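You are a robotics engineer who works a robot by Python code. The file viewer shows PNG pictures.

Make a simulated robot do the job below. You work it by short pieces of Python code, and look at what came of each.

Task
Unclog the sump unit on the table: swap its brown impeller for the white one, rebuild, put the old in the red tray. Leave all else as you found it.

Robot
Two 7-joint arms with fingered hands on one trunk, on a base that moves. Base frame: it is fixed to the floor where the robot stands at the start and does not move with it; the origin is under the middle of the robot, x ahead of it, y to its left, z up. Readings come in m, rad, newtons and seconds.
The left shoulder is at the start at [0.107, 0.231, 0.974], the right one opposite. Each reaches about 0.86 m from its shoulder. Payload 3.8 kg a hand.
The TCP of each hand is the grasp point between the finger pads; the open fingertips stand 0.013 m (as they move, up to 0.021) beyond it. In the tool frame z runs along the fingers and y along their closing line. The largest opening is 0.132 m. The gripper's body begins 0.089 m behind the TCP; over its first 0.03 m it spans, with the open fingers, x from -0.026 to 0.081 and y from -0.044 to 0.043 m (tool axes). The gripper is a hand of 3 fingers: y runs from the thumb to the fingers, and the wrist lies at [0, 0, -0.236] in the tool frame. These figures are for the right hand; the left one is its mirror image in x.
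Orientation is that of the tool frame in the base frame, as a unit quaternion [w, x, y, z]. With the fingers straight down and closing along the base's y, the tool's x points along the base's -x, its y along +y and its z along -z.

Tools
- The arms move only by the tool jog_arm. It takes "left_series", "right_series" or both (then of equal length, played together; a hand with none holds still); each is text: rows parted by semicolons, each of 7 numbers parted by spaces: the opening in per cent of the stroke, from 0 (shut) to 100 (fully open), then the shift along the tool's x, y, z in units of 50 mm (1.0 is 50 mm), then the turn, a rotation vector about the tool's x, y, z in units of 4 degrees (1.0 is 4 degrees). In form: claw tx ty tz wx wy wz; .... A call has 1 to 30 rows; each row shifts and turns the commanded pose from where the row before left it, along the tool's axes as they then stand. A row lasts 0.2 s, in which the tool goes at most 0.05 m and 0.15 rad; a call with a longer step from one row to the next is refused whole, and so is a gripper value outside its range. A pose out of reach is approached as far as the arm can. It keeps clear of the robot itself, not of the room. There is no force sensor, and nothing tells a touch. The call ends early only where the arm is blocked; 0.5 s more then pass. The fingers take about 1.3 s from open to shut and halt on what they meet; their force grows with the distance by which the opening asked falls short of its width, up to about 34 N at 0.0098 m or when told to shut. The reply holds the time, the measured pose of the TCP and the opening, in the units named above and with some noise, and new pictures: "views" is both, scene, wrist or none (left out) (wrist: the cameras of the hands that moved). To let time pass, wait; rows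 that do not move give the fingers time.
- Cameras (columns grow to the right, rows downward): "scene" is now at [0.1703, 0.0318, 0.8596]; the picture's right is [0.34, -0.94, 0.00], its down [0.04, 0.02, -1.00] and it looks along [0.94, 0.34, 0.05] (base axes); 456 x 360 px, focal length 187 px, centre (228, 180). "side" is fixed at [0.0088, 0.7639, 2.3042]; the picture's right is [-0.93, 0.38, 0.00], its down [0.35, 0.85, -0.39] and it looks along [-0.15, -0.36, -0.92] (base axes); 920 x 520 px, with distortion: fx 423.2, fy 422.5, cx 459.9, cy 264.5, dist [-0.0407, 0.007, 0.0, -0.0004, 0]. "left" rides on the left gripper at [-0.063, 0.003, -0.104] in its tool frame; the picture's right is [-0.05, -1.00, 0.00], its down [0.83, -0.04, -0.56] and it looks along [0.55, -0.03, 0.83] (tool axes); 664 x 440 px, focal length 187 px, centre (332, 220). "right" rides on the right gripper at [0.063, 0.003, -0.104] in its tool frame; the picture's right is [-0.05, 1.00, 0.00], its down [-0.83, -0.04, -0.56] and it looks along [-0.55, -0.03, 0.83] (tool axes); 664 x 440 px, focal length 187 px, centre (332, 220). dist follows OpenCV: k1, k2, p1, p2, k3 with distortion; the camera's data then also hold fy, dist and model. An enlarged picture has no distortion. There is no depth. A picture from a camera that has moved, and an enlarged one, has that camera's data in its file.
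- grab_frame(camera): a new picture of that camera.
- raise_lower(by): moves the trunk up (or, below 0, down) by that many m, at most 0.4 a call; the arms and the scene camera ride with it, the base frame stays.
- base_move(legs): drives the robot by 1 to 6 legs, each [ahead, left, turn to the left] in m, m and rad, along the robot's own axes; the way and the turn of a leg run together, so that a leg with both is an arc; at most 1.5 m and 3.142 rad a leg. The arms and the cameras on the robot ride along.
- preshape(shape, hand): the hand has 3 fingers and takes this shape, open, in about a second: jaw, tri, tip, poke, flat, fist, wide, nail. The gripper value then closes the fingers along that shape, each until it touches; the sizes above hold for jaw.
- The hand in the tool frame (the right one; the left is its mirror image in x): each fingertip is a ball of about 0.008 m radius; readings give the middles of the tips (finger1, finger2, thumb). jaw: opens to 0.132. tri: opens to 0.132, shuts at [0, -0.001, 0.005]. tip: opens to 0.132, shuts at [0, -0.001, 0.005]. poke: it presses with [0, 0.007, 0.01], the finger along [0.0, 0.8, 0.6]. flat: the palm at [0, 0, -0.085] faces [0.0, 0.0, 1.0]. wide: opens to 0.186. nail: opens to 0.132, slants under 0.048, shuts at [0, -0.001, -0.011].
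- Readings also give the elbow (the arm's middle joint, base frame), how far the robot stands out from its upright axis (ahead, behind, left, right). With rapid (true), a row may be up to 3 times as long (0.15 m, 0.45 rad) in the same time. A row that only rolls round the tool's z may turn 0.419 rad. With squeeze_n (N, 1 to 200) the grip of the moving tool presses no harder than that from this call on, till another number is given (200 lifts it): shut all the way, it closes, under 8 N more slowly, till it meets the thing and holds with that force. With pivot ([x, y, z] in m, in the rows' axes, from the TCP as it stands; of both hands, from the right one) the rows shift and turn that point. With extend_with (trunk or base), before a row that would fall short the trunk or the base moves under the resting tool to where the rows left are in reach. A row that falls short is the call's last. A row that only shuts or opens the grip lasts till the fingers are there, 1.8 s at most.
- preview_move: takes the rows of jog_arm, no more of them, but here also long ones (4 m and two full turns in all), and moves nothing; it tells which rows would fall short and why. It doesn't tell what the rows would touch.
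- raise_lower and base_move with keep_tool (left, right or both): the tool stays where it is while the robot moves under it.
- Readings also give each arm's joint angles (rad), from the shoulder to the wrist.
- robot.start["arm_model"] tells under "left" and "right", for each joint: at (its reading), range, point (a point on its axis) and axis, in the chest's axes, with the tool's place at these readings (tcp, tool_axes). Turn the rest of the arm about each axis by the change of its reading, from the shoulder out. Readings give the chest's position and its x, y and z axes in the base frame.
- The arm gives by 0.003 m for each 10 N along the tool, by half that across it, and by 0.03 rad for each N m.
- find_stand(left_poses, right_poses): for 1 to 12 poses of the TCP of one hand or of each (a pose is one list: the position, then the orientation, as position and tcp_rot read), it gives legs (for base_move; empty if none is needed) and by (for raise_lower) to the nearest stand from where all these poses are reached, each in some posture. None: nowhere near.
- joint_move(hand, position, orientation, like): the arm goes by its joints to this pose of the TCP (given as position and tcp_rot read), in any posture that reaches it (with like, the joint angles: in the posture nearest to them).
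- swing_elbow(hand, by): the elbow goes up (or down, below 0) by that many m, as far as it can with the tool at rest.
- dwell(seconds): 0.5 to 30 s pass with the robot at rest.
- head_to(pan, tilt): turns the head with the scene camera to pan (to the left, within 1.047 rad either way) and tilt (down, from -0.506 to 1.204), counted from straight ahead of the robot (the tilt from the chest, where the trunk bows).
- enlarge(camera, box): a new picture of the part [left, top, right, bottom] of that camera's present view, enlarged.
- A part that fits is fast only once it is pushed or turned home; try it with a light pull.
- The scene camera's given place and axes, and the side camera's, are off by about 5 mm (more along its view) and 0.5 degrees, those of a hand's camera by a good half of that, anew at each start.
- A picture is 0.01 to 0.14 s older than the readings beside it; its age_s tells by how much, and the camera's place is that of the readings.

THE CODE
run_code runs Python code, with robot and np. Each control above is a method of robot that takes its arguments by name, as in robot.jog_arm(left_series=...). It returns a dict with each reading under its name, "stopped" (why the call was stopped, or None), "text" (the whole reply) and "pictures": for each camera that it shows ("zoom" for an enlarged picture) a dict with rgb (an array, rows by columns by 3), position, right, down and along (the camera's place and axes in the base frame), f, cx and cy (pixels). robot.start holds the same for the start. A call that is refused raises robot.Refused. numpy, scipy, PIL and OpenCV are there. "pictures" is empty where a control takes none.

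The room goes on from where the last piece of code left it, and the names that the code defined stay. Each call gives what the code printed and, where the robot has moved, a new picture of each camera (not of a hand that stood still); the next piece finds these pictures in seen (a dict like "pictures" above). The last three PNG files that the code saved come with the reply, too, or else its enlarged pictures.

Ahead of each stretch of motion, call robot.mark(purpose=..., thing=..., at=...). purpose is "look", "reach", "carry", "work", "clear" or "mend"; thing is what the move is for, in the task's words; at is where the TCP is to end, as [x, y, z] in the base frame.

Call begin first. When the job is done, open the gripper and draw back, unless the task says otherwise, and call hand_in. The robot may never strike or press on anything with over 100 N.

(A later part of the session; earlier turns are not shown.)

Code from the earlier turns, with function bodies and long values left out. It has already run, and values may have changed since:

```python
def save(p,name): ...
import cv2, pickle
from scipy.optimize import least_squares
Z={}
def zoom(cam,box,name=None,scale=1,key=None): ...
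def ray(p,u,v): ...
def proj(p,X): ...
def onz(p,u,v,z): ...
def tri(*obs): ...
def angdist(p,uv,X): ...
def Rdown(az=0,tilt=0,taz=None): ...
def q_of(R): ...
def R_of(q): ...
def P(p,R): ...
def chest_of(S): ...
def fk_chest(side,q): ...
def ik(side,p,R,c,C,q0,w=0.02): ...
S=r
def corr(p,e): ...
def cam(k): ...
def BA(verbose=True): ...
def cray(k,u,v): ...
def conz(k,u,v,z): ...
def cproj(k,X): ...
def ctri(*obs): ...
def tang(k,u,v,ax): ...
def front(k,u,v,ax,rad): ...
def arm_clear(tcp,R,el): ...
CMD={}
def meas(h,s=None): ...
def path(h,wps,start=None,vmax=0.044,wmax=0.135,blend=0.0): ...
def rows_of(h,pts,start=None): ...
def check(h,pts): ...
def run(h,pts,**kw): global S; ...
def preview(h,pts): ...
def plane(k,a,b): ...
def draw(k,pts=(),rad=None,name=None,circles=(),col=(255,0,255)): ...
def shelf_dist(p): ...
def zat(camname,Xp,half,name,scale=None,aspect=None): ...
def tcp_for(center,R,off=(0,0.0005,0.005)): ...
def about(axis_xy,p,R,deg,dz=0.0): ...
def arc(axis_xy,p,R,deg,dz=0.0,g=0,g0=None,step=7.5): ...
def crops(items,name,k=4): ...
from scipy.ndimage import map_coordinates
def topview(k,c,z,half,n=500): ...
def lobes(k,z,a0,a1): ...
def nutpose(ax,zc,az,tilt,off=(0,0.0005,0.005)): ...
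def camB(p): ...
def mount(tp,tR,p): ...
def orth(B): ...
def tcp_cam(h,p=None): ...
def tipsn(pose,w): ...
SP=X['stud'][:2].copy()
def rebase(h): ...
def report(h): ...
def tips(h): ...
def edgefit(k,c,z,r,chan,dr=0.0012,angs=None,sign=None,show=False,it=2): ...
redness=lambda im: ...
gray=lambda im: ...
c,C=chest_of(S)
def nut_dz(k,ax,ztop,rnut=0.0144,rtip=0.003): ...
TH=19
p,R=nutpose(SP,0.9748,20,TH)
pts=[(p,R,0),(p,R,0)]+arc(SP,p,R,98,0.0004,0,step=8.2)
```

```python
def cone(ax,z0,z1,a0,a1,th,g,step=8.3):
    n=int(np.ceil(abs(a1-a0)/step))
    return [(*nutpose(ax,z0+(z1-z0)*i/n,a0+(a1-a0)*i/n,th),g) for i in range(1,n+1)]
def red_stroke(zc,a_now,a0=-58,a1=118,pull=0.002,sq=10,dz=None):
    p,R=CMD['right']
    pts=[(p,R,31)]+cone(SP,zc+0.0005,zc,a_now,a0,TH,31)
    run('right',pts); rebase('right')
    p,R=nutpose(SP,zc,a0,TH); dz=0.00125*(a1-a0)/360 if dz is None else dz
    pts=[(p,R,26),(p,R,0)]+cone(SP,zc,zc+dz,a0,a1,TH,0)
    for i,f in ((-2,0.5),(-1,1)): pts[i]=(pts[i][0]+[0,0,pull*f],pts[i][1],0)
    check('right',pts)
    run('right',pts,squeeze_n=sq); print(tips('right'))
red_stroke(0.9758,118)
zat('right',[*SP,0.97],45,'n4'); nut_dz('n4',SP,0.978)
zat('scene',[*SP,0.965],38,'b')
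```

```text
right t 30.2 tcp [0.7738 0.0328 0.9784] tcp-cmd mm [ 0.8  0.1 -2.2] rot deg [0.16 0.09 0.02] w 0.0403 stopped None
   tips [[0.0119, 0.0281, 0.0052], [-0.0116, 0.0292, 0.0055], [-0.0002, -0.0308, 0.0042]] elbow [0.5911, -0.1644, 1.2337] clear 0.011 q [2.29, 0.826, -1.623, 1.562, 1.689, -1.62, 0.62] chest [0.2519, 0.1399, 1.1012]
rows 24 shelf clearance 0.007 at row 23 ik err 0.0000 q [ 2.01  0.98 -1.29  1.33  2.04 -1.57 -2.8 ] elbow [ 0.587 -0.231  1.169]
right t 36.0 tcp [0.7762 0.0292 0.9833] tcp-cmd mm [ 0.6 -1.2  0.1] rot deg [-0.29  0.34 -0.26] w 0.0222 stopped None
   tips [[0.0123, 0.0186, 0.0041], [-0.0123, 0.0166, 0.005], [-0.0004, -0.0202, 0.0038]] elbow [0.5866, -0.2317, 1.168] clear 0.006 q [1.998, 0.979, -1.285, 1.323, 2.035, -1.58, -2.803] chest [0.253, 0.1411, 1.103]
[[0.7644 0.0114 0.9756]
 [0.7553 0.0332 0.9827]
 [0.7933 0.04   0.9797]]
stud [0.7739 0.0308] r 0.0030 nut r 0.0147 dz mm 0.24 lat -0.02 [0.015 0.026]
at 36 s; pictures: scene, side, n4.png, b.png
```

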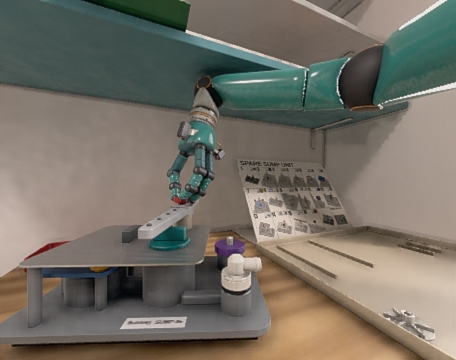

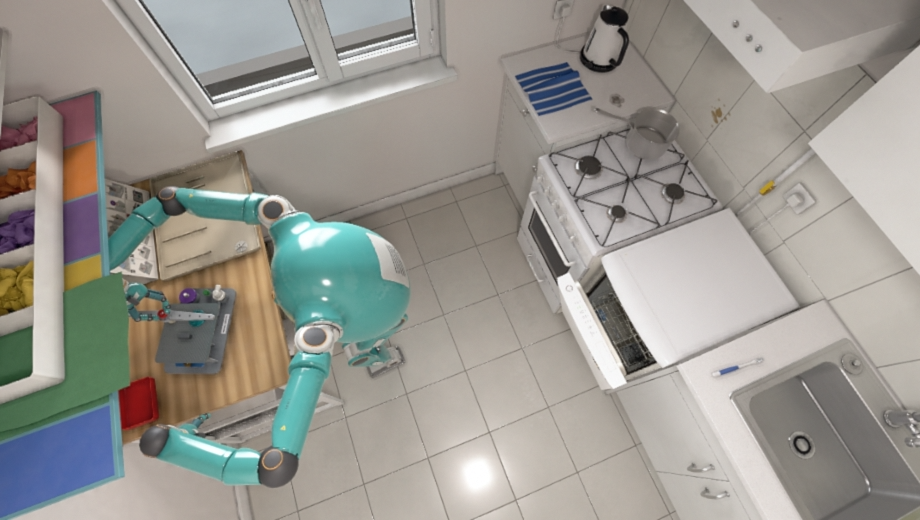

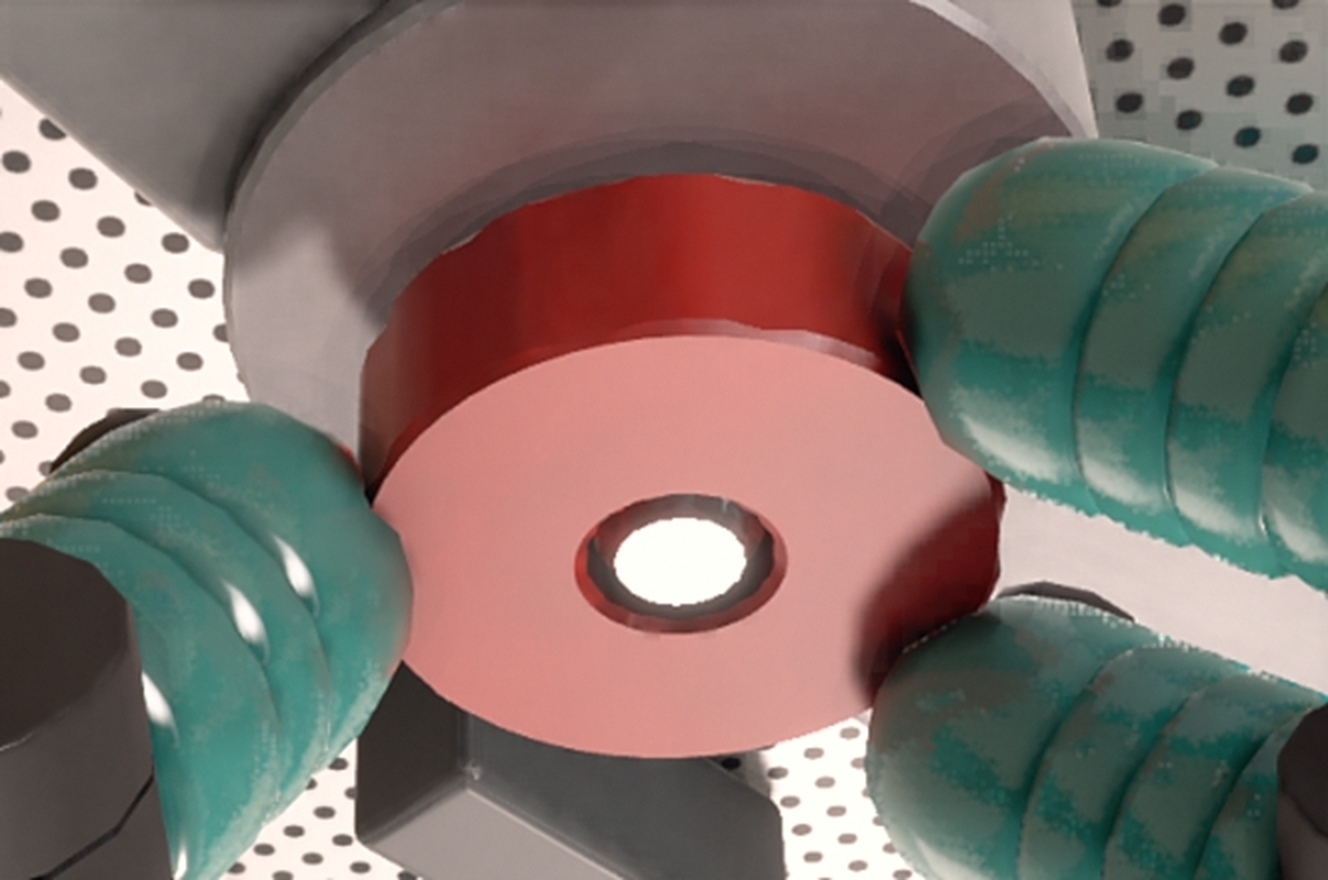

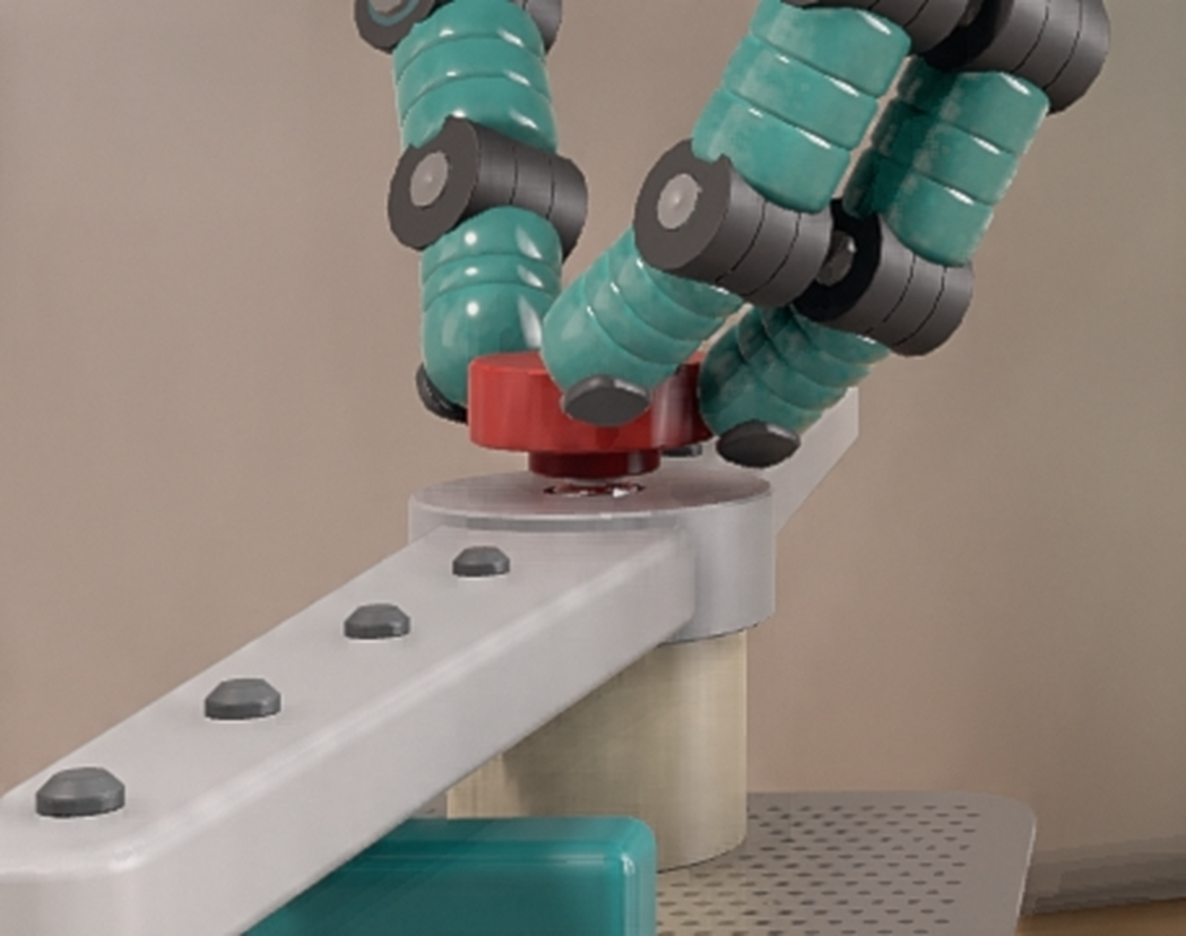

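```python
def red_stroke(zc,a_now,a0=-58,a1=118,pull=0.002,sq=12,drift=0.003):
    p,R=CMD['right']
    pts=[(p+[0,0,-0.002],R,31)]+cone(SP,zc-0.002,zc+0.001,a_now,a0,TH,31)
    run('right',pts); rebase('right')
    p,R=nutpose(SP,zc,a0,TH); dz=(0.00125/360-drift/176)*(a1-a0)
    pts=[(p,R,26),(p,R,0)]+cone(SP,zc,zc+dz,a0,a1,TH,0)
    for i,f in ((-2,0.5),(-1,1)): pts[i]=(pts[i][0]+[0,0,pull*f],pts[i][1],0)
    run('right',pts,squeeze_n=sq); print(tips('right'))
red_stroke(0.9754,118)
zat('right',[*SP,0.97],45,'n4'); nut_dz('n4',SP,0.978)
zat('scene',[*SP,0.965],38,'b')
```

```text
right t 40.9 tcp [0.7746 0.0307 0.9816] tcp-cmd mm [ 1.6 -2.   0.5] rot deg [-0.25  0.15 -0.17] w 0.0408 stopped None
   tips [[0.012, 0.0292, 0.0063], [-0.0119, 0.0289, 0.0044], [-0.0003, -0.0304, 0.0037]] elbow [0.5889, -0.1621, 1.2408] clear 0.008 q [2.307, 0.819, -1.655, 1.555, 1.705, -1.606, 0.614] chest [0.2514, 0.1397, 1.1034]
right t 47.2 tcp [0.7758 0.0275 0.9809] tcp-cmd mm [ 0.3 -2.8  1.2] rot deg [-0.32 -0.51  0.04] w 0.0229 stopped None
   tips [[0.0111, 0.0166, 0.0045], [-0.012, 0.0194, 0.0052], [-0.0001, -0.0211, 0.0042]] elbow [0.5838, -0.2322, 1.1683] clear 0.008 q [1.981, 0.983, -1.279, 1.339, 2.018, -1.566, -2.806] chest [0.2515, 0.1393, 1.1046]
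[[0.7654 0.0117 0.9731]
 [0.7525 0.0299 0.9797]
 [0.7938 0.0387 0.9771]]
stud [0.7728 0.0313] r 0.0031 nut r 0.0149 dz mm 0.84 lat -0.02 [0.017 0.031]
at 47 s; pictures: scene, side, n4.png, b.png
```

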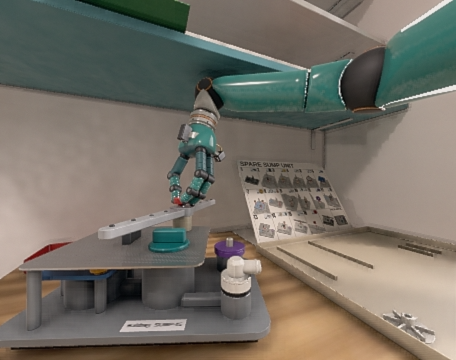

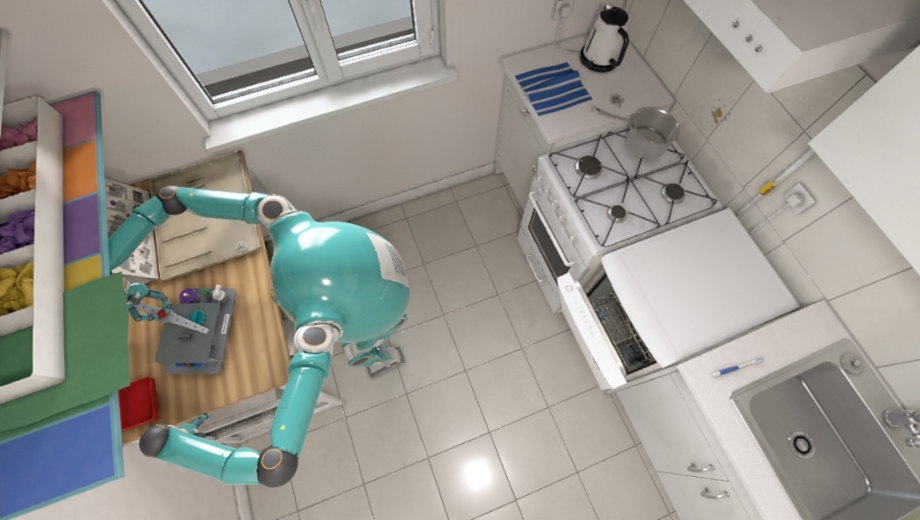

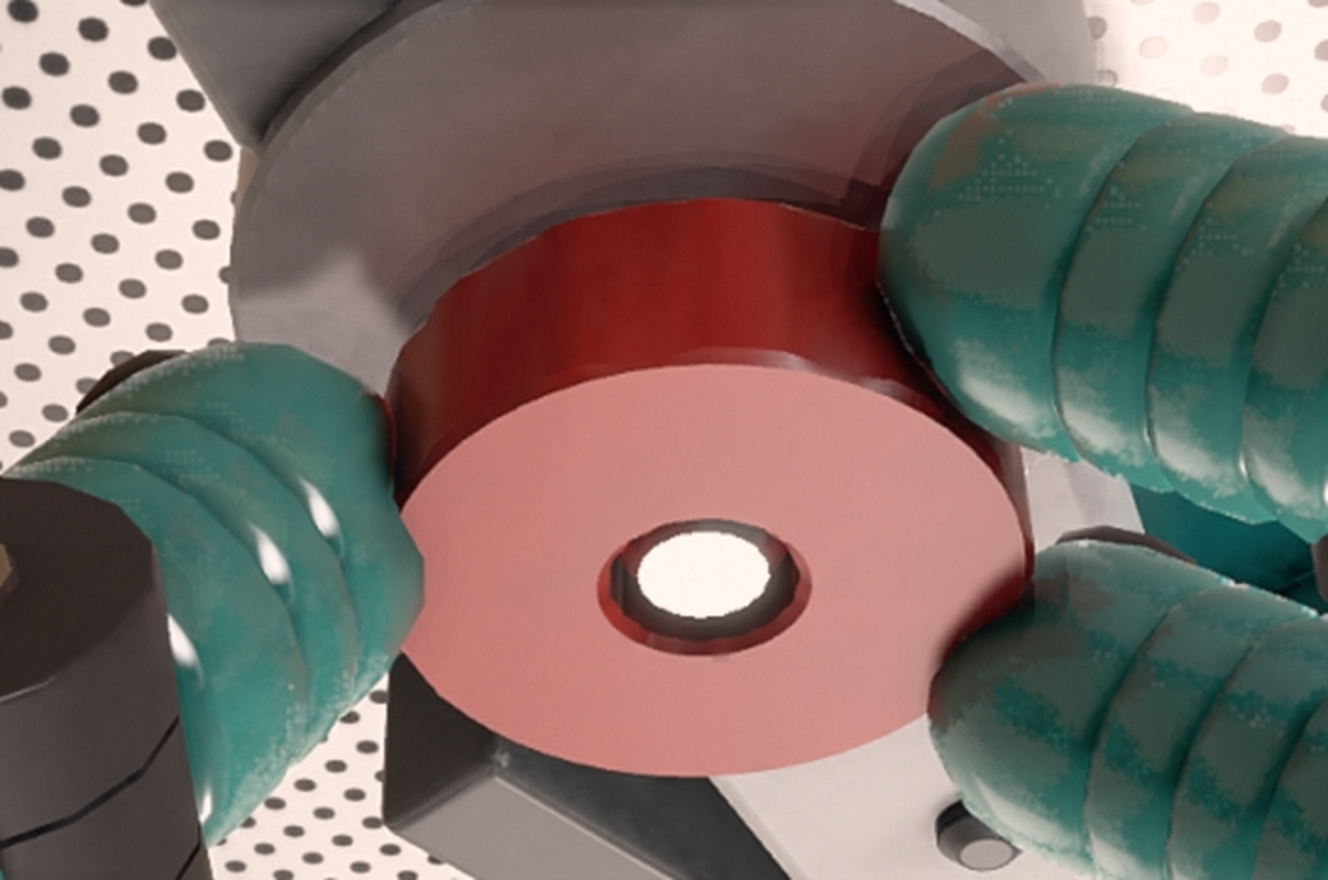

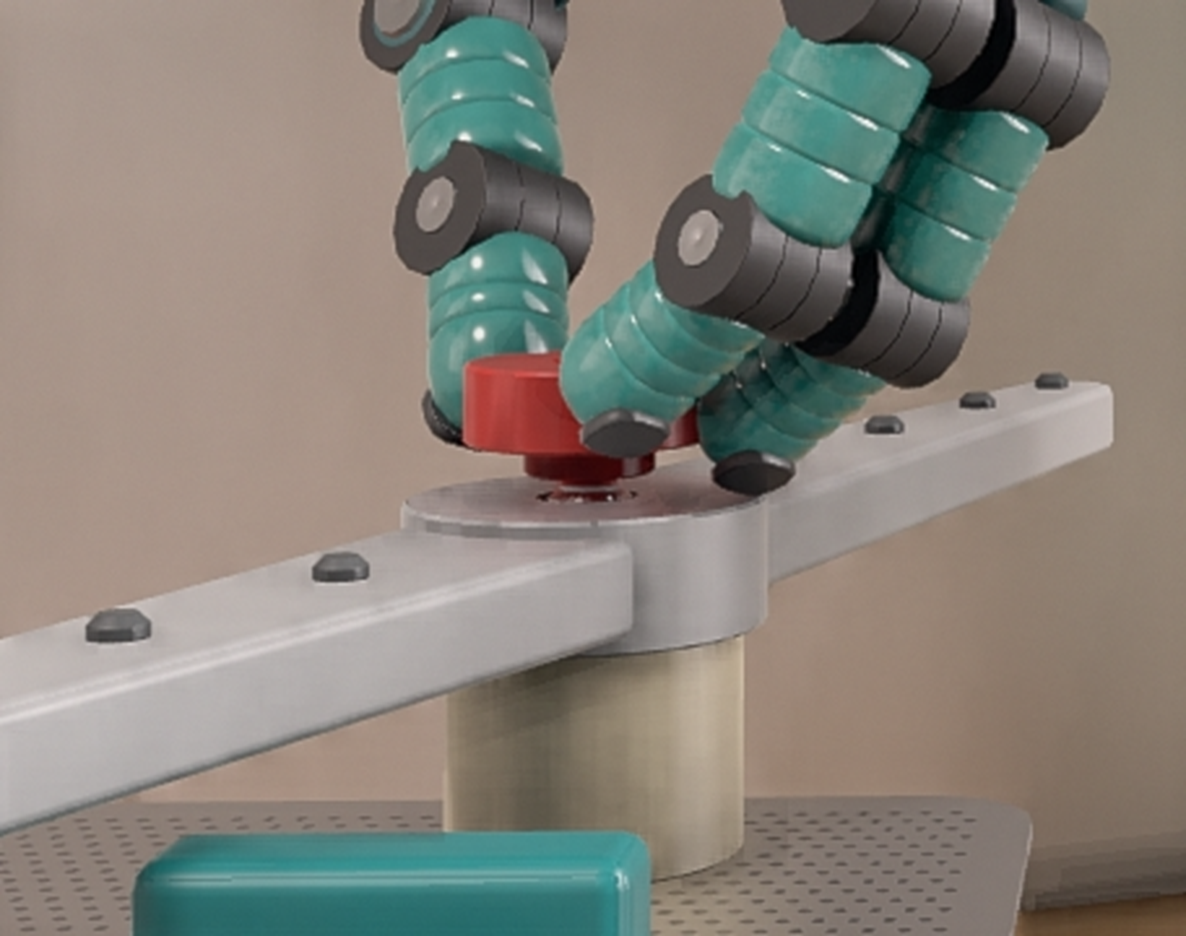

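```python
red_stroke(0.9762,118,pull=0.003,drift=0.002)
zat('right',[*SP,0.97],45,'n4'); nut_dz('n4',SP,0.978)
zat('scene',[*SP,0.965],38,'b')
```

```text
right t 52.2 tcp [0.7719 0.0338 0.98  ] tcp-cmd mm [-1.1  1.2 -1.9] rot deg [ 0.06 -0.05  0.11] w 0.0401 stopped None
   tips [[0.0122, 0.0277, 0.005], [-0.0123, 0.0281, 0.0053], [-0.0001, -0.0302, 0.0041]] elbow [0.589, -0.1635, 1.2412] clear 0.011 q [2.314, 0.82, -1.662, 1.567, 1.71, -1.593, 0.623] chest [0.2526, 0.1402, 1.1029]
right t 58.0 tcp [0.7766 0.0306 0.9827] tcp-cmd mm [1.1 0.2 0.2] rot deg [-0.08 -0.21  0.02] w 0.0222 stopped None
   tips [[0.0116, 0.0176, 0.0045], [-0.013, 0.0174, 0.005], [-0.0001, -0.0203, 0.004]] elbow [0.5846, -0.2304, 1.1728] clear 0.007 q [1.997, 0.981, -1.297, 1.328, 2.037, -1.564, -2.815] chest [0.2511, 0.1398, 1.1052]
[[0.7656 0.0139 0.9746]
 [0.7547 0.0347 0.9821]
 [0.7939 0.0413 0.979 ]]
stud [0.7745 0.0323] r 0.0030 nut r 0.0143 dz mm 0.65 lat 0.70 [0.017 0.304]
at 58 s; pictures: scene, side, n4.png, b.png
```

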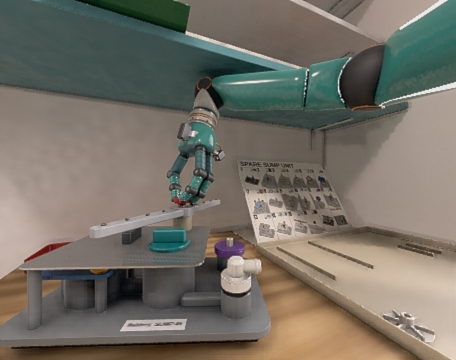

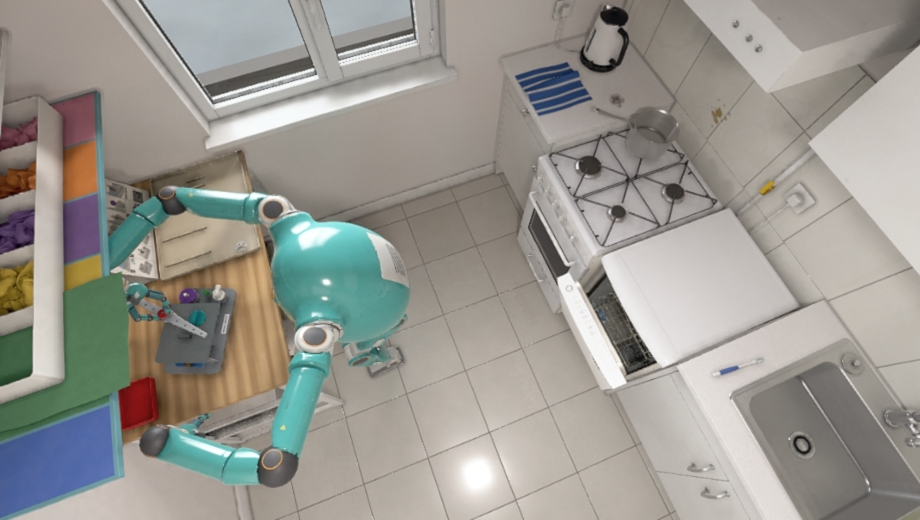

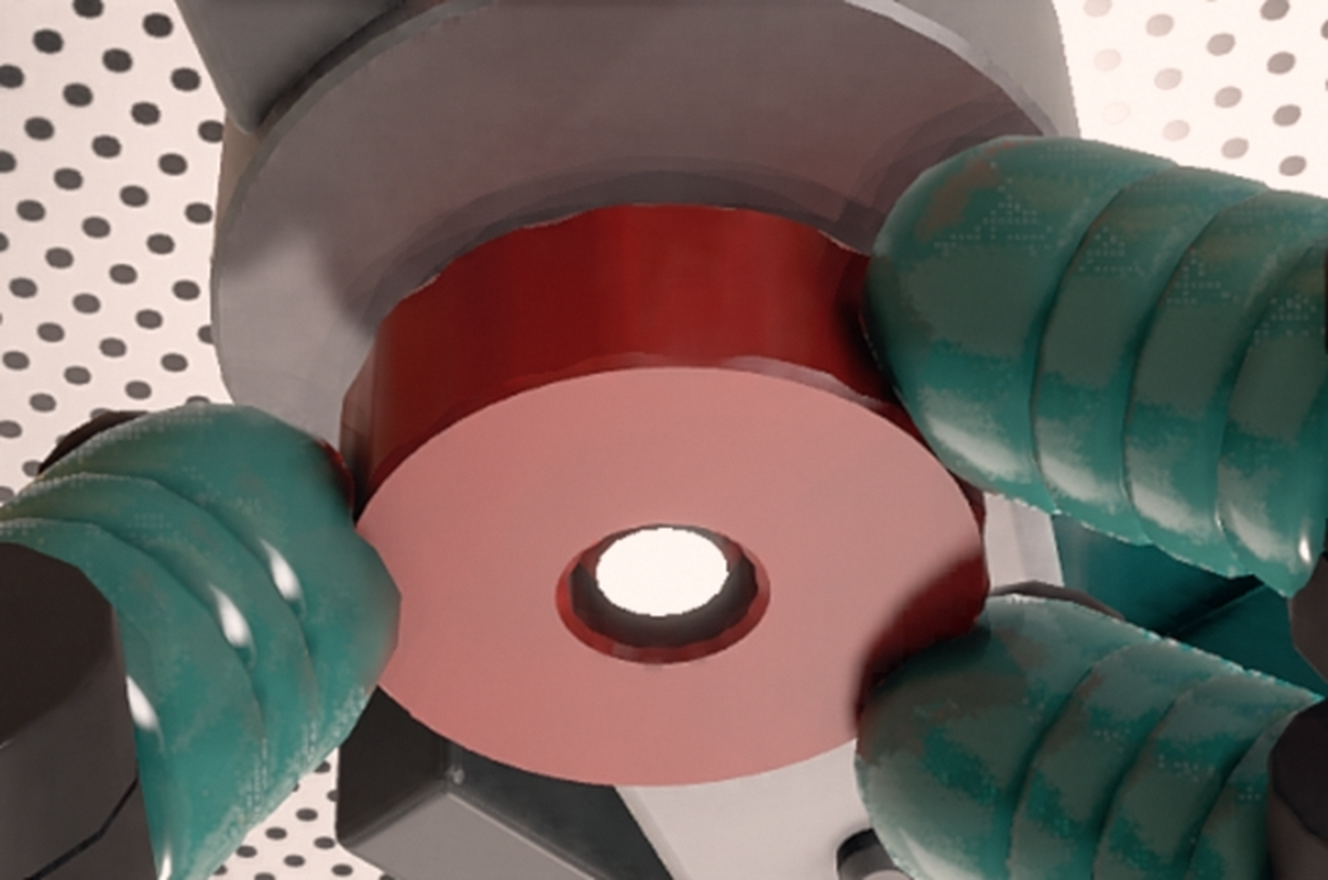

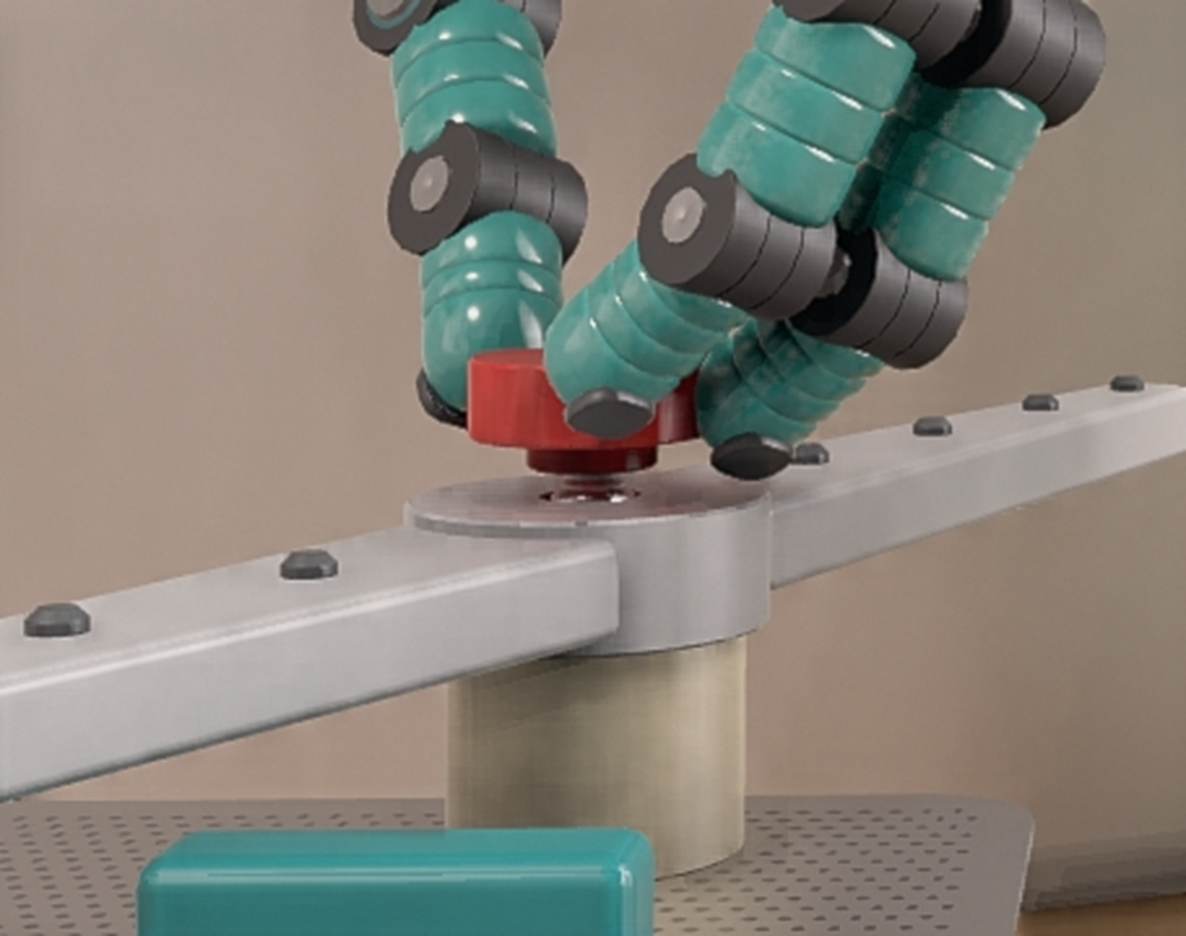

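```python
def nut_dz(k,ax,ztop,guess=0.0,rnut=0.0144,rtip=0.003,chan=lambda im:np.log(im[...,1]+8)):
    o=cam(k)['position']; d=ax-o[:2]; dist=np.linalg.norm(d); d=d/dist; az=np.degrees(np.arctan2(d[1],d[0])); tn=dist/(o[2]-ztop)
    cs_,rs,e1=edgefit(k,ax,ztop,rtip,lambda im:im[...,1],dr=0.0016,it=3,angs=az+np.arange(-120,121,5))
    cn,rn,e2=edgefit(k,cs_+d*tn*guess,ztop,rnut*(1+guess/0.085),chan,dr=0.0014,angs=np.r_[az+np.arange(-32,33,3),az+180+np.arange(-50,51,3)],it=3)
    print('stud',cs_,'r %.4f nut r %.4f dz mm %.2f lat %.2f'%(rs,rn,(cn-cs_)@d/tn*1000,(d[0]*(cn-cs_)[1]-d[1]*(cn-cs_)[0])*1000),np.round([e1*1e3,e2*1e3],3))
nut_dz('n4',SP,0.978,0.0014)
red_stroke(0.9762,118,pull=0.003,drift=0.002,sq=15)
zat('right',[*SP,0.97],45,'n4'); nut_dz('n4',SP,0.978,0.002)
zat('scene',[*SP,0.965],38,'b')
```

```text
stud [0.7745 0.0323] r 0.0030 nut r 0.0149 dz mm 1.41 lat -0.03 [0.02  0.029]
right t 63.0 tcp [0.7739 0.0323 0.9828] tcp-cmd mm [ 0.9 -0.4  0.9] rot deg [ 0.16 -0.22  0.15] w 0.0416 stopped None
   tips [[0.0123, 0.0289, 0.0058], [-0.0122, 0.0275, 0.0052], [0.0002, -0.0295, 0.0036]] elbow [0.5925, -0.1647, 1.2412] clear 0.008 q [2.33, 0.826, -1.667, 1.562, 1.717, -1.593, 0.613] chest [0.2525, 0.1402, 1.101]
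right t 68.9 tcp [0.7761 0.0294 0.9823] tcp-cmd mm [ 0.5 -0.9 -0.2] rot deg [-0.32 -0.15  0.07] w 0.023 stopped None
   tips [[0.0119, 0.0192, 0.0051], [-0.0118, 0.0183, 0.0057], [-0.0002, -0.0187, 0.0035]] elbow [0.5846, -0.2303, 1.1744] clear 0.007 q [2.012, 0.979, -1.319, 1.325, 2.047, -1.557, -2.817] chest [0.2509, 0.1402, 1.1032]
[[0.7637 0.0119 0.9737]
 [0.7538 0.0323 0.9807]
 [0.7919 0.0394 0.979 ]]
stud [0.7724 0.032 ] r 0.0031 nut r 0.0153 dz mm 2.14 lat 0.06 [0.015 0.032]
at 69 s; pictures: scene, side, n4.png, b.png
```

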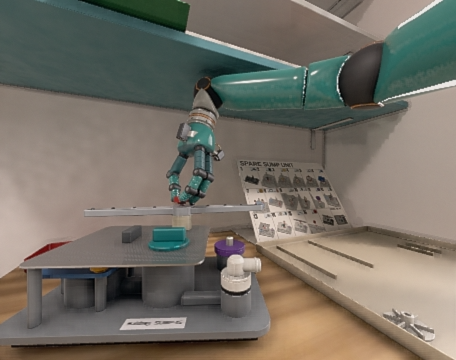

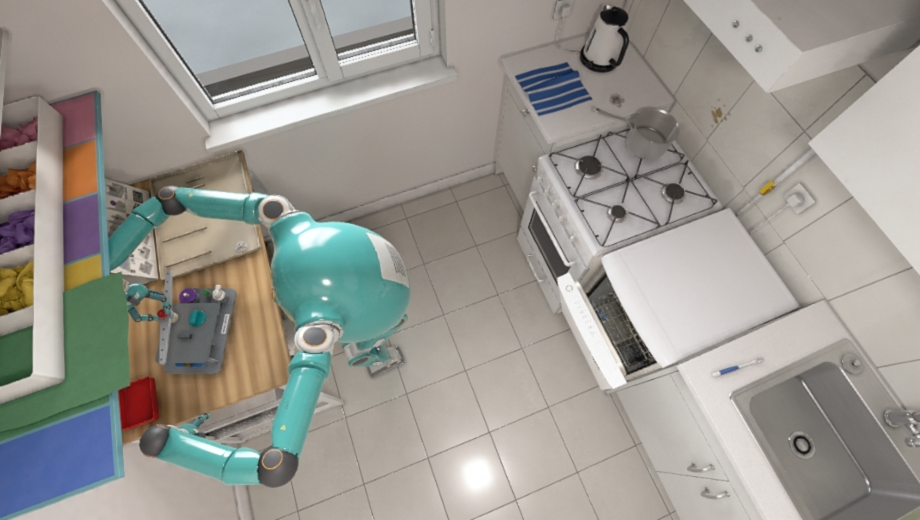

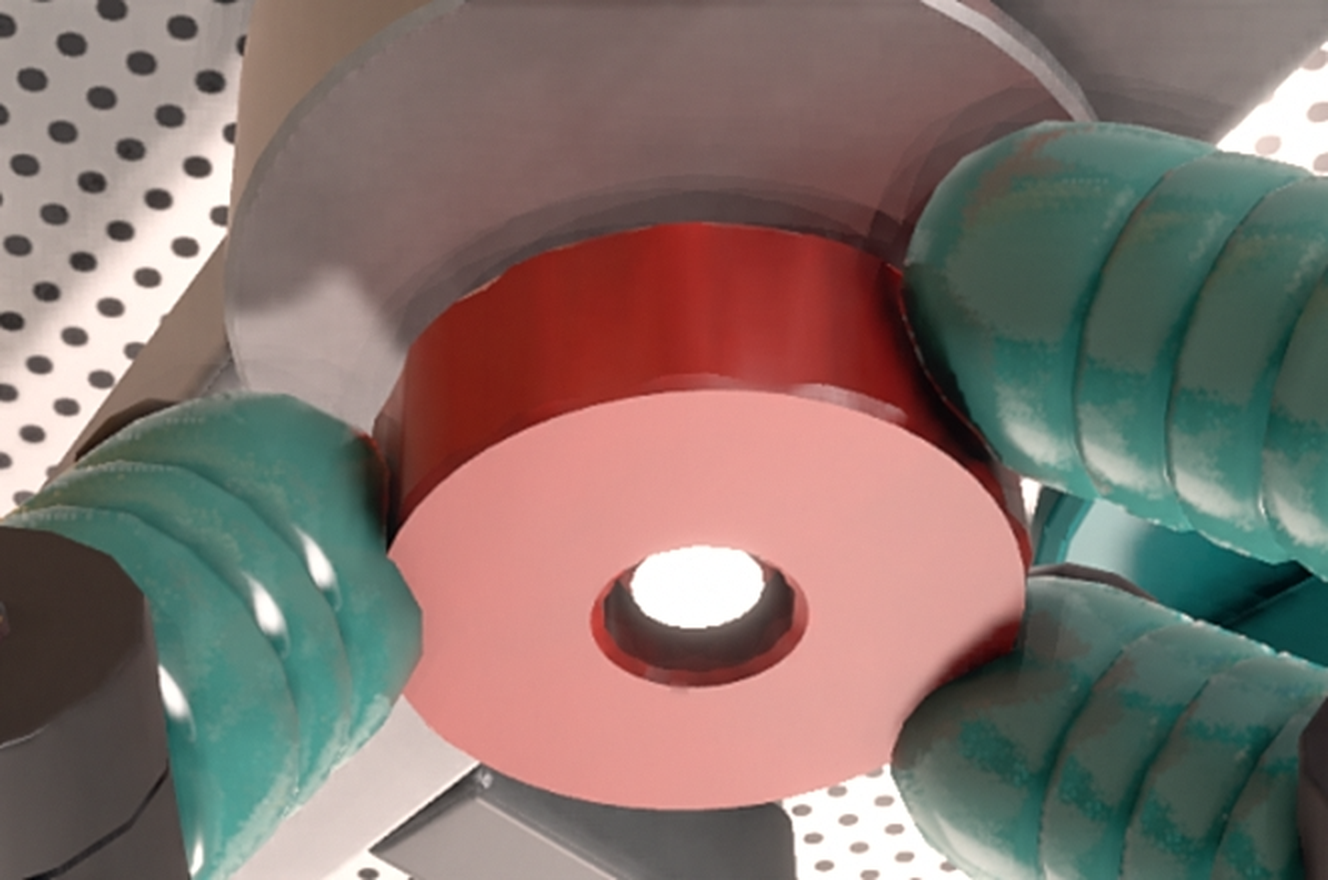

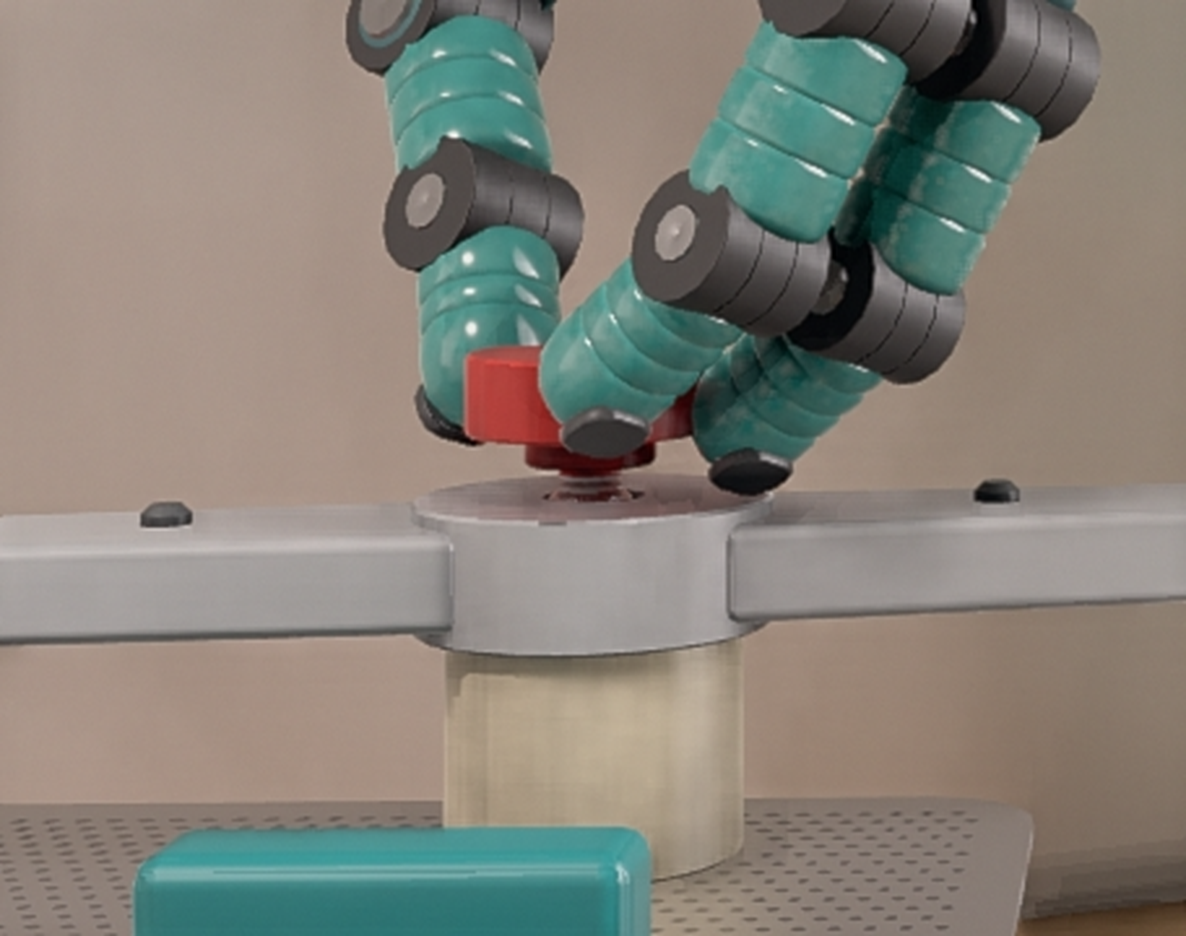

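```python
def red_back(zc,a_now,a0=-58):
    p,R=CMD['right']
    run('right',[(p+[0,0,-0.001],R,31)]+cone(SP,zc,zc+0.0005,a_now,a0,TH,31)); rebase('right')
def red_turn(zc,a0,a1,pull=0.0,sq=15,close=True,drift=0.001):
    p,R=nutpose(SP,zc,a0,TH); dz=(0.00125/360-drift/176)*(a1-a0)
    pts=([(p,R,26),(p,R,0)] if close else [])+cone(SP,zc,zc+dz,a0,a1,TH,0)
    if pull:
        for i,f in ((-2,0.5),(-1,1)): pts[i]=(pts[i][0]+[0,0,pull*f],pts[i][1],0)
    run('right',pts,squeeze_n=sq); print(tips('right'))
red_back(0.976,118); red_turn(0.976,-58,15,pull=0.004)
zat('right',[*SP,0.97],45,'n4'); nut_dz('n4',SP,0.978,0.0024)
zat('scene',[*SP,0.965],38,'b')
```

```text
right t 74.7 tcp [0.774  0.034  0.9791] tcp-cmd mm [ 0.9  1.3 -2.1] rot deg [-0.2   0.16 -0.  ] w 0.0416 stopped None
   tips [[0.0117, 0.0281, 0.0051], [-0.0123, 0.0283, 0.0062], [0.0004, -0.0299, 0.0044]] elbow [0.5907, -0.1567, 1.2411] clear 0.010 q [2.33, 0.813, -1.679, 1.552, 1.724, -1.59, 0.611] chest [0.2526, 0.1407, 1.1006]
right t 77.9 tcp [0.7744 0.0302 0.9821] tcp-cmd mm [ 1.5 -0.4 -2.5] rot deg [-0.42 -0.04  0.21] w 0.0234 stopped None
   tips [[0.0118, 0.0172, 0.0046], [-0.0122, 0.0171, 0.0052], [0.0002, -0.0194, 0.0051]] elbow [0.5579, -0.25, 1.2293] clear 0.022 q [2.232, 1.11, -1.566, 1.838, 1.635, -1.265, -0.611] chest [0.2519, 0.1394, 1.1032]
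[[0.7605 0.0443 0.9738]
 [0.7826 0.0502 0.981 ]
 [0.7809 0.0119 0.9773]]
stud [0.7751 0.0314] r 0.0031 nut r 0.0149 dz mm 2.41 lat 0.05 [0.056 0.03 ]
at 78 s; pictures: scene, right, side, n4.png, b.png
```

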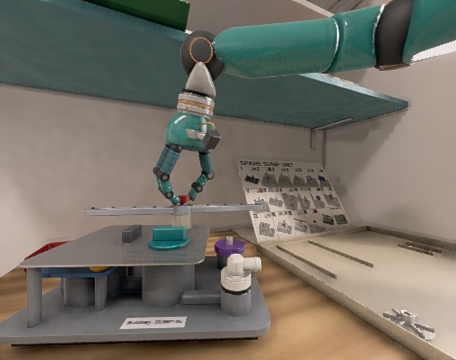

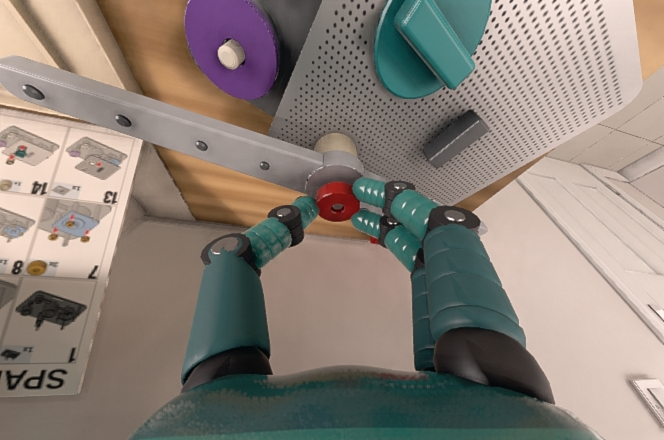

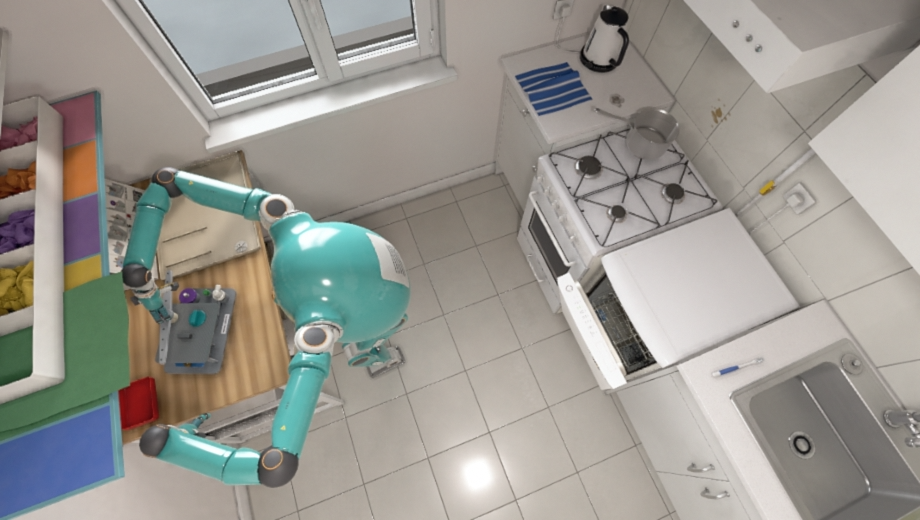

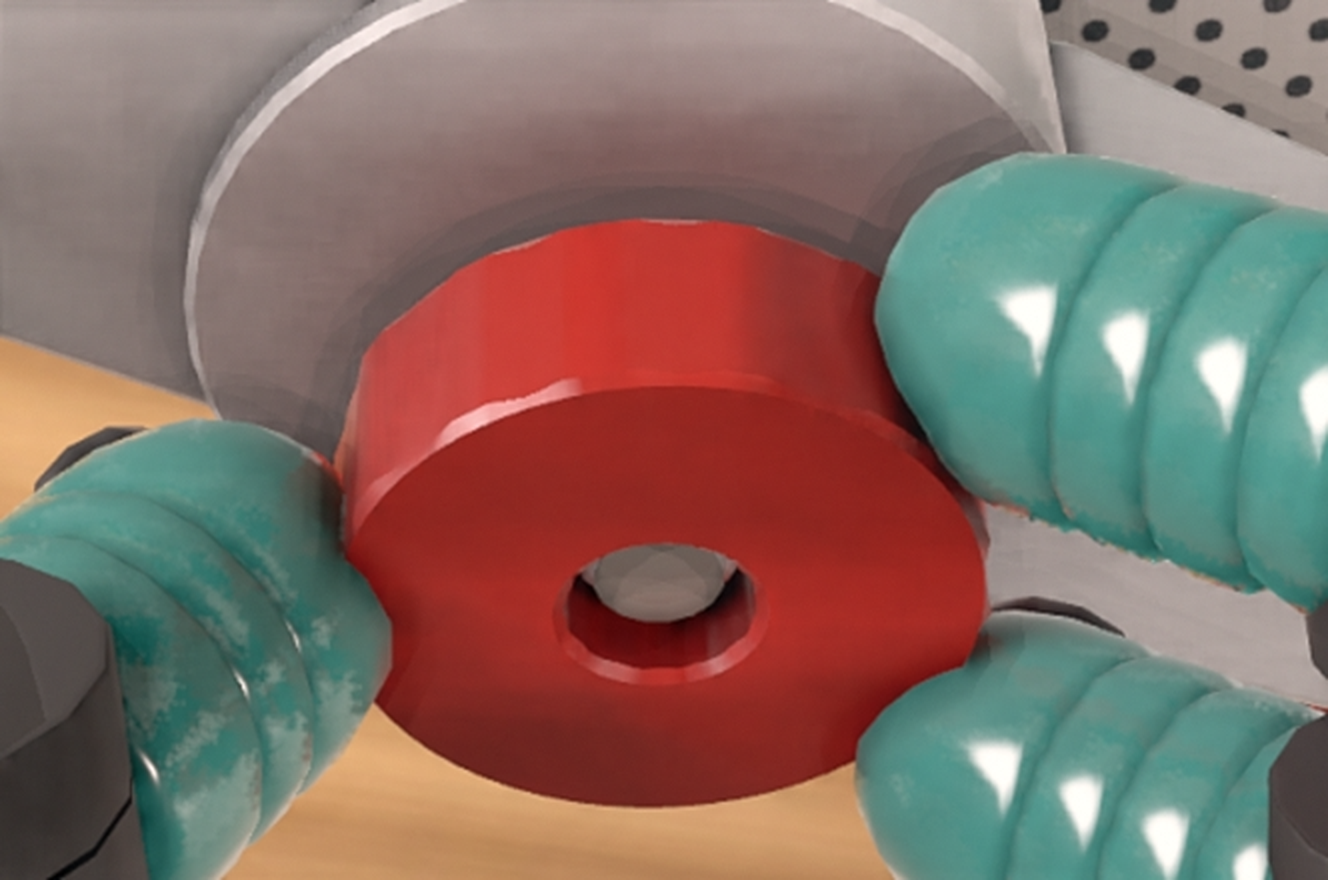

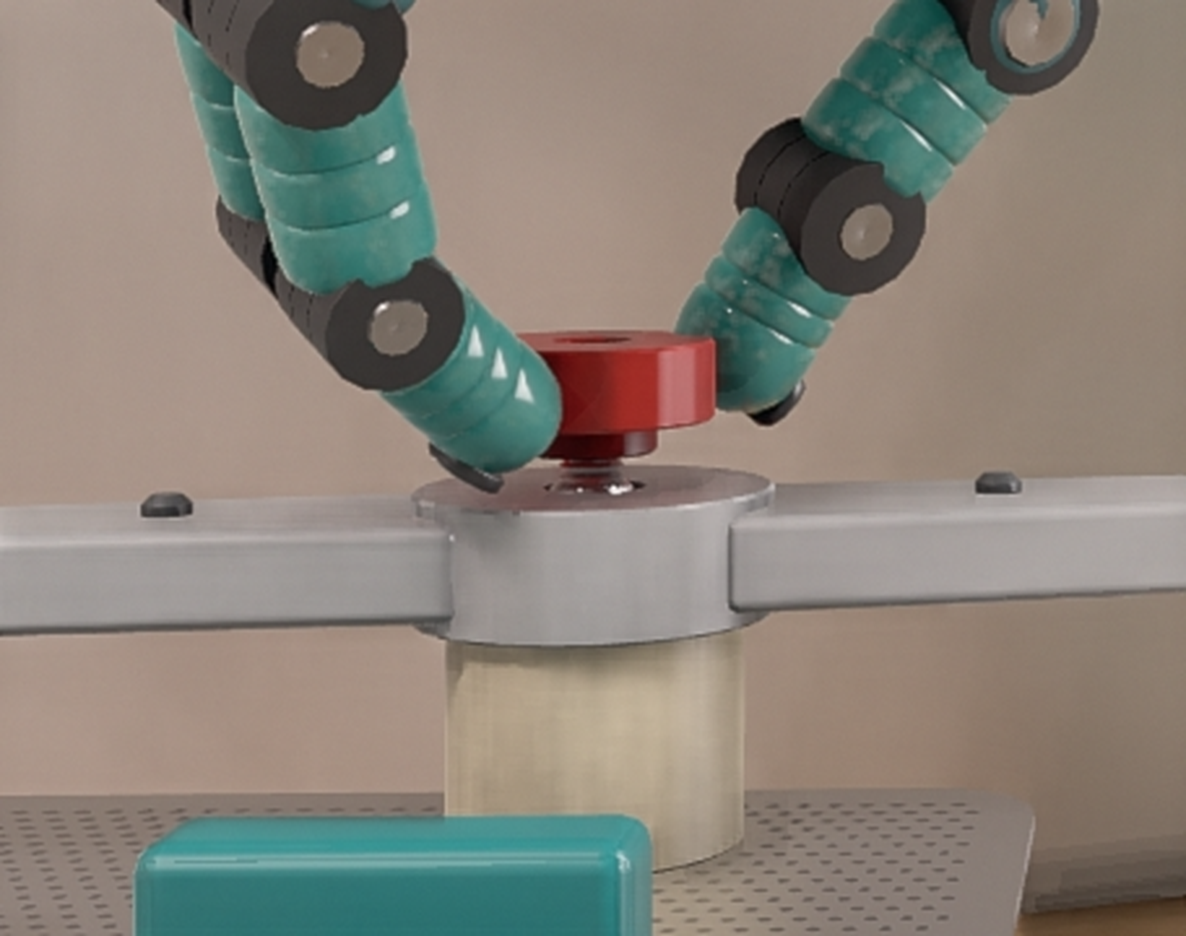

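```python
red_turn(0.9765,15,118,close=False)
red_back(0.977,118); red_turn(0.9768,-58,15,pull=0.004)
zat('right',[*SP,0.97],45,'n4'); nut_dz('n4',SP,0.978,0.003)
zat('scene',[*SP,0.965],38,'b')
```

```text
right t 80.8 tcp [0.7749 0.0294 0.9818] tcp-cmd mm [-0.6 -0.9  0.8] rot deg [-0.02  0.25  0.04] w 0.0232 stopped None
   tips [[0.0118, 0.0172, 0.0046], [-0.0122, 0.0171, 0.0052], [0.0002, -0.0194, 0.0051]] elbow [0.5876, -0.231, 1.1715] clear 0.008 q [2.03, 0.988, -1.332, 1.326, 2.066, -1.555, -2.82] chest [0.2519, 0.1403, 1.101]
[[0.7643 0.0128 0.9737]
 [0.7536 0.0331 0.981 ]
 [0.7914 0.0399 0.9769]]
right t 86.6 tcp [0.7744 0.0319 0.9838] tcp-cmd mm [ 1.4 -0.7  1.6] rot deg [ 0.    0.2  -0.16] w 0.0414 stopped None
   tips [[0.0121, 0.0283, 0.0054], [-0.0119, 0.0286, 0.0055], [-0.001, -0.0302, 0.0035]] elbow [0.5887, -0.1618, 1.2474] clear 0.006 q [2.344, 0.82, -1.693, 1.555, 1.738, -1.581, 0.607] chest [0.2519, 0.1406, 1.1031]
right t 89.7 tcp [0.7727 0.0313 0.9822] tcp-cmd mm [-0.1  0.7 -3.2] rot deg [-0.23 -0.08  0.41] w 0.0225 stopped None
   tips [[0.012, 0.0168, 0.0042], [-0.0122, 0.0166, 0.0051], [-0.0001, -0.0208, 0.0036]] elbow [0.5554, -0.2524, 1.2309] clear 0.023 q [2.257, 1.114, -1.583, 1.845, 1.646, -1.255, -0.611] chest [0.2531, 0.14, 1.1003]
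[[0.7587 0.0449 0.9743]
 [0.781  0.0508 0.9813]
 [0.7795 0.0116 0.9789]]
stud [0.7754 0.0319] r 0.0030 nut r 0.0151 dz mm 2.94 lat 0.07 [0.03  0.028]
at 90 s; pictures: scene, side, n4.png, b.png
```

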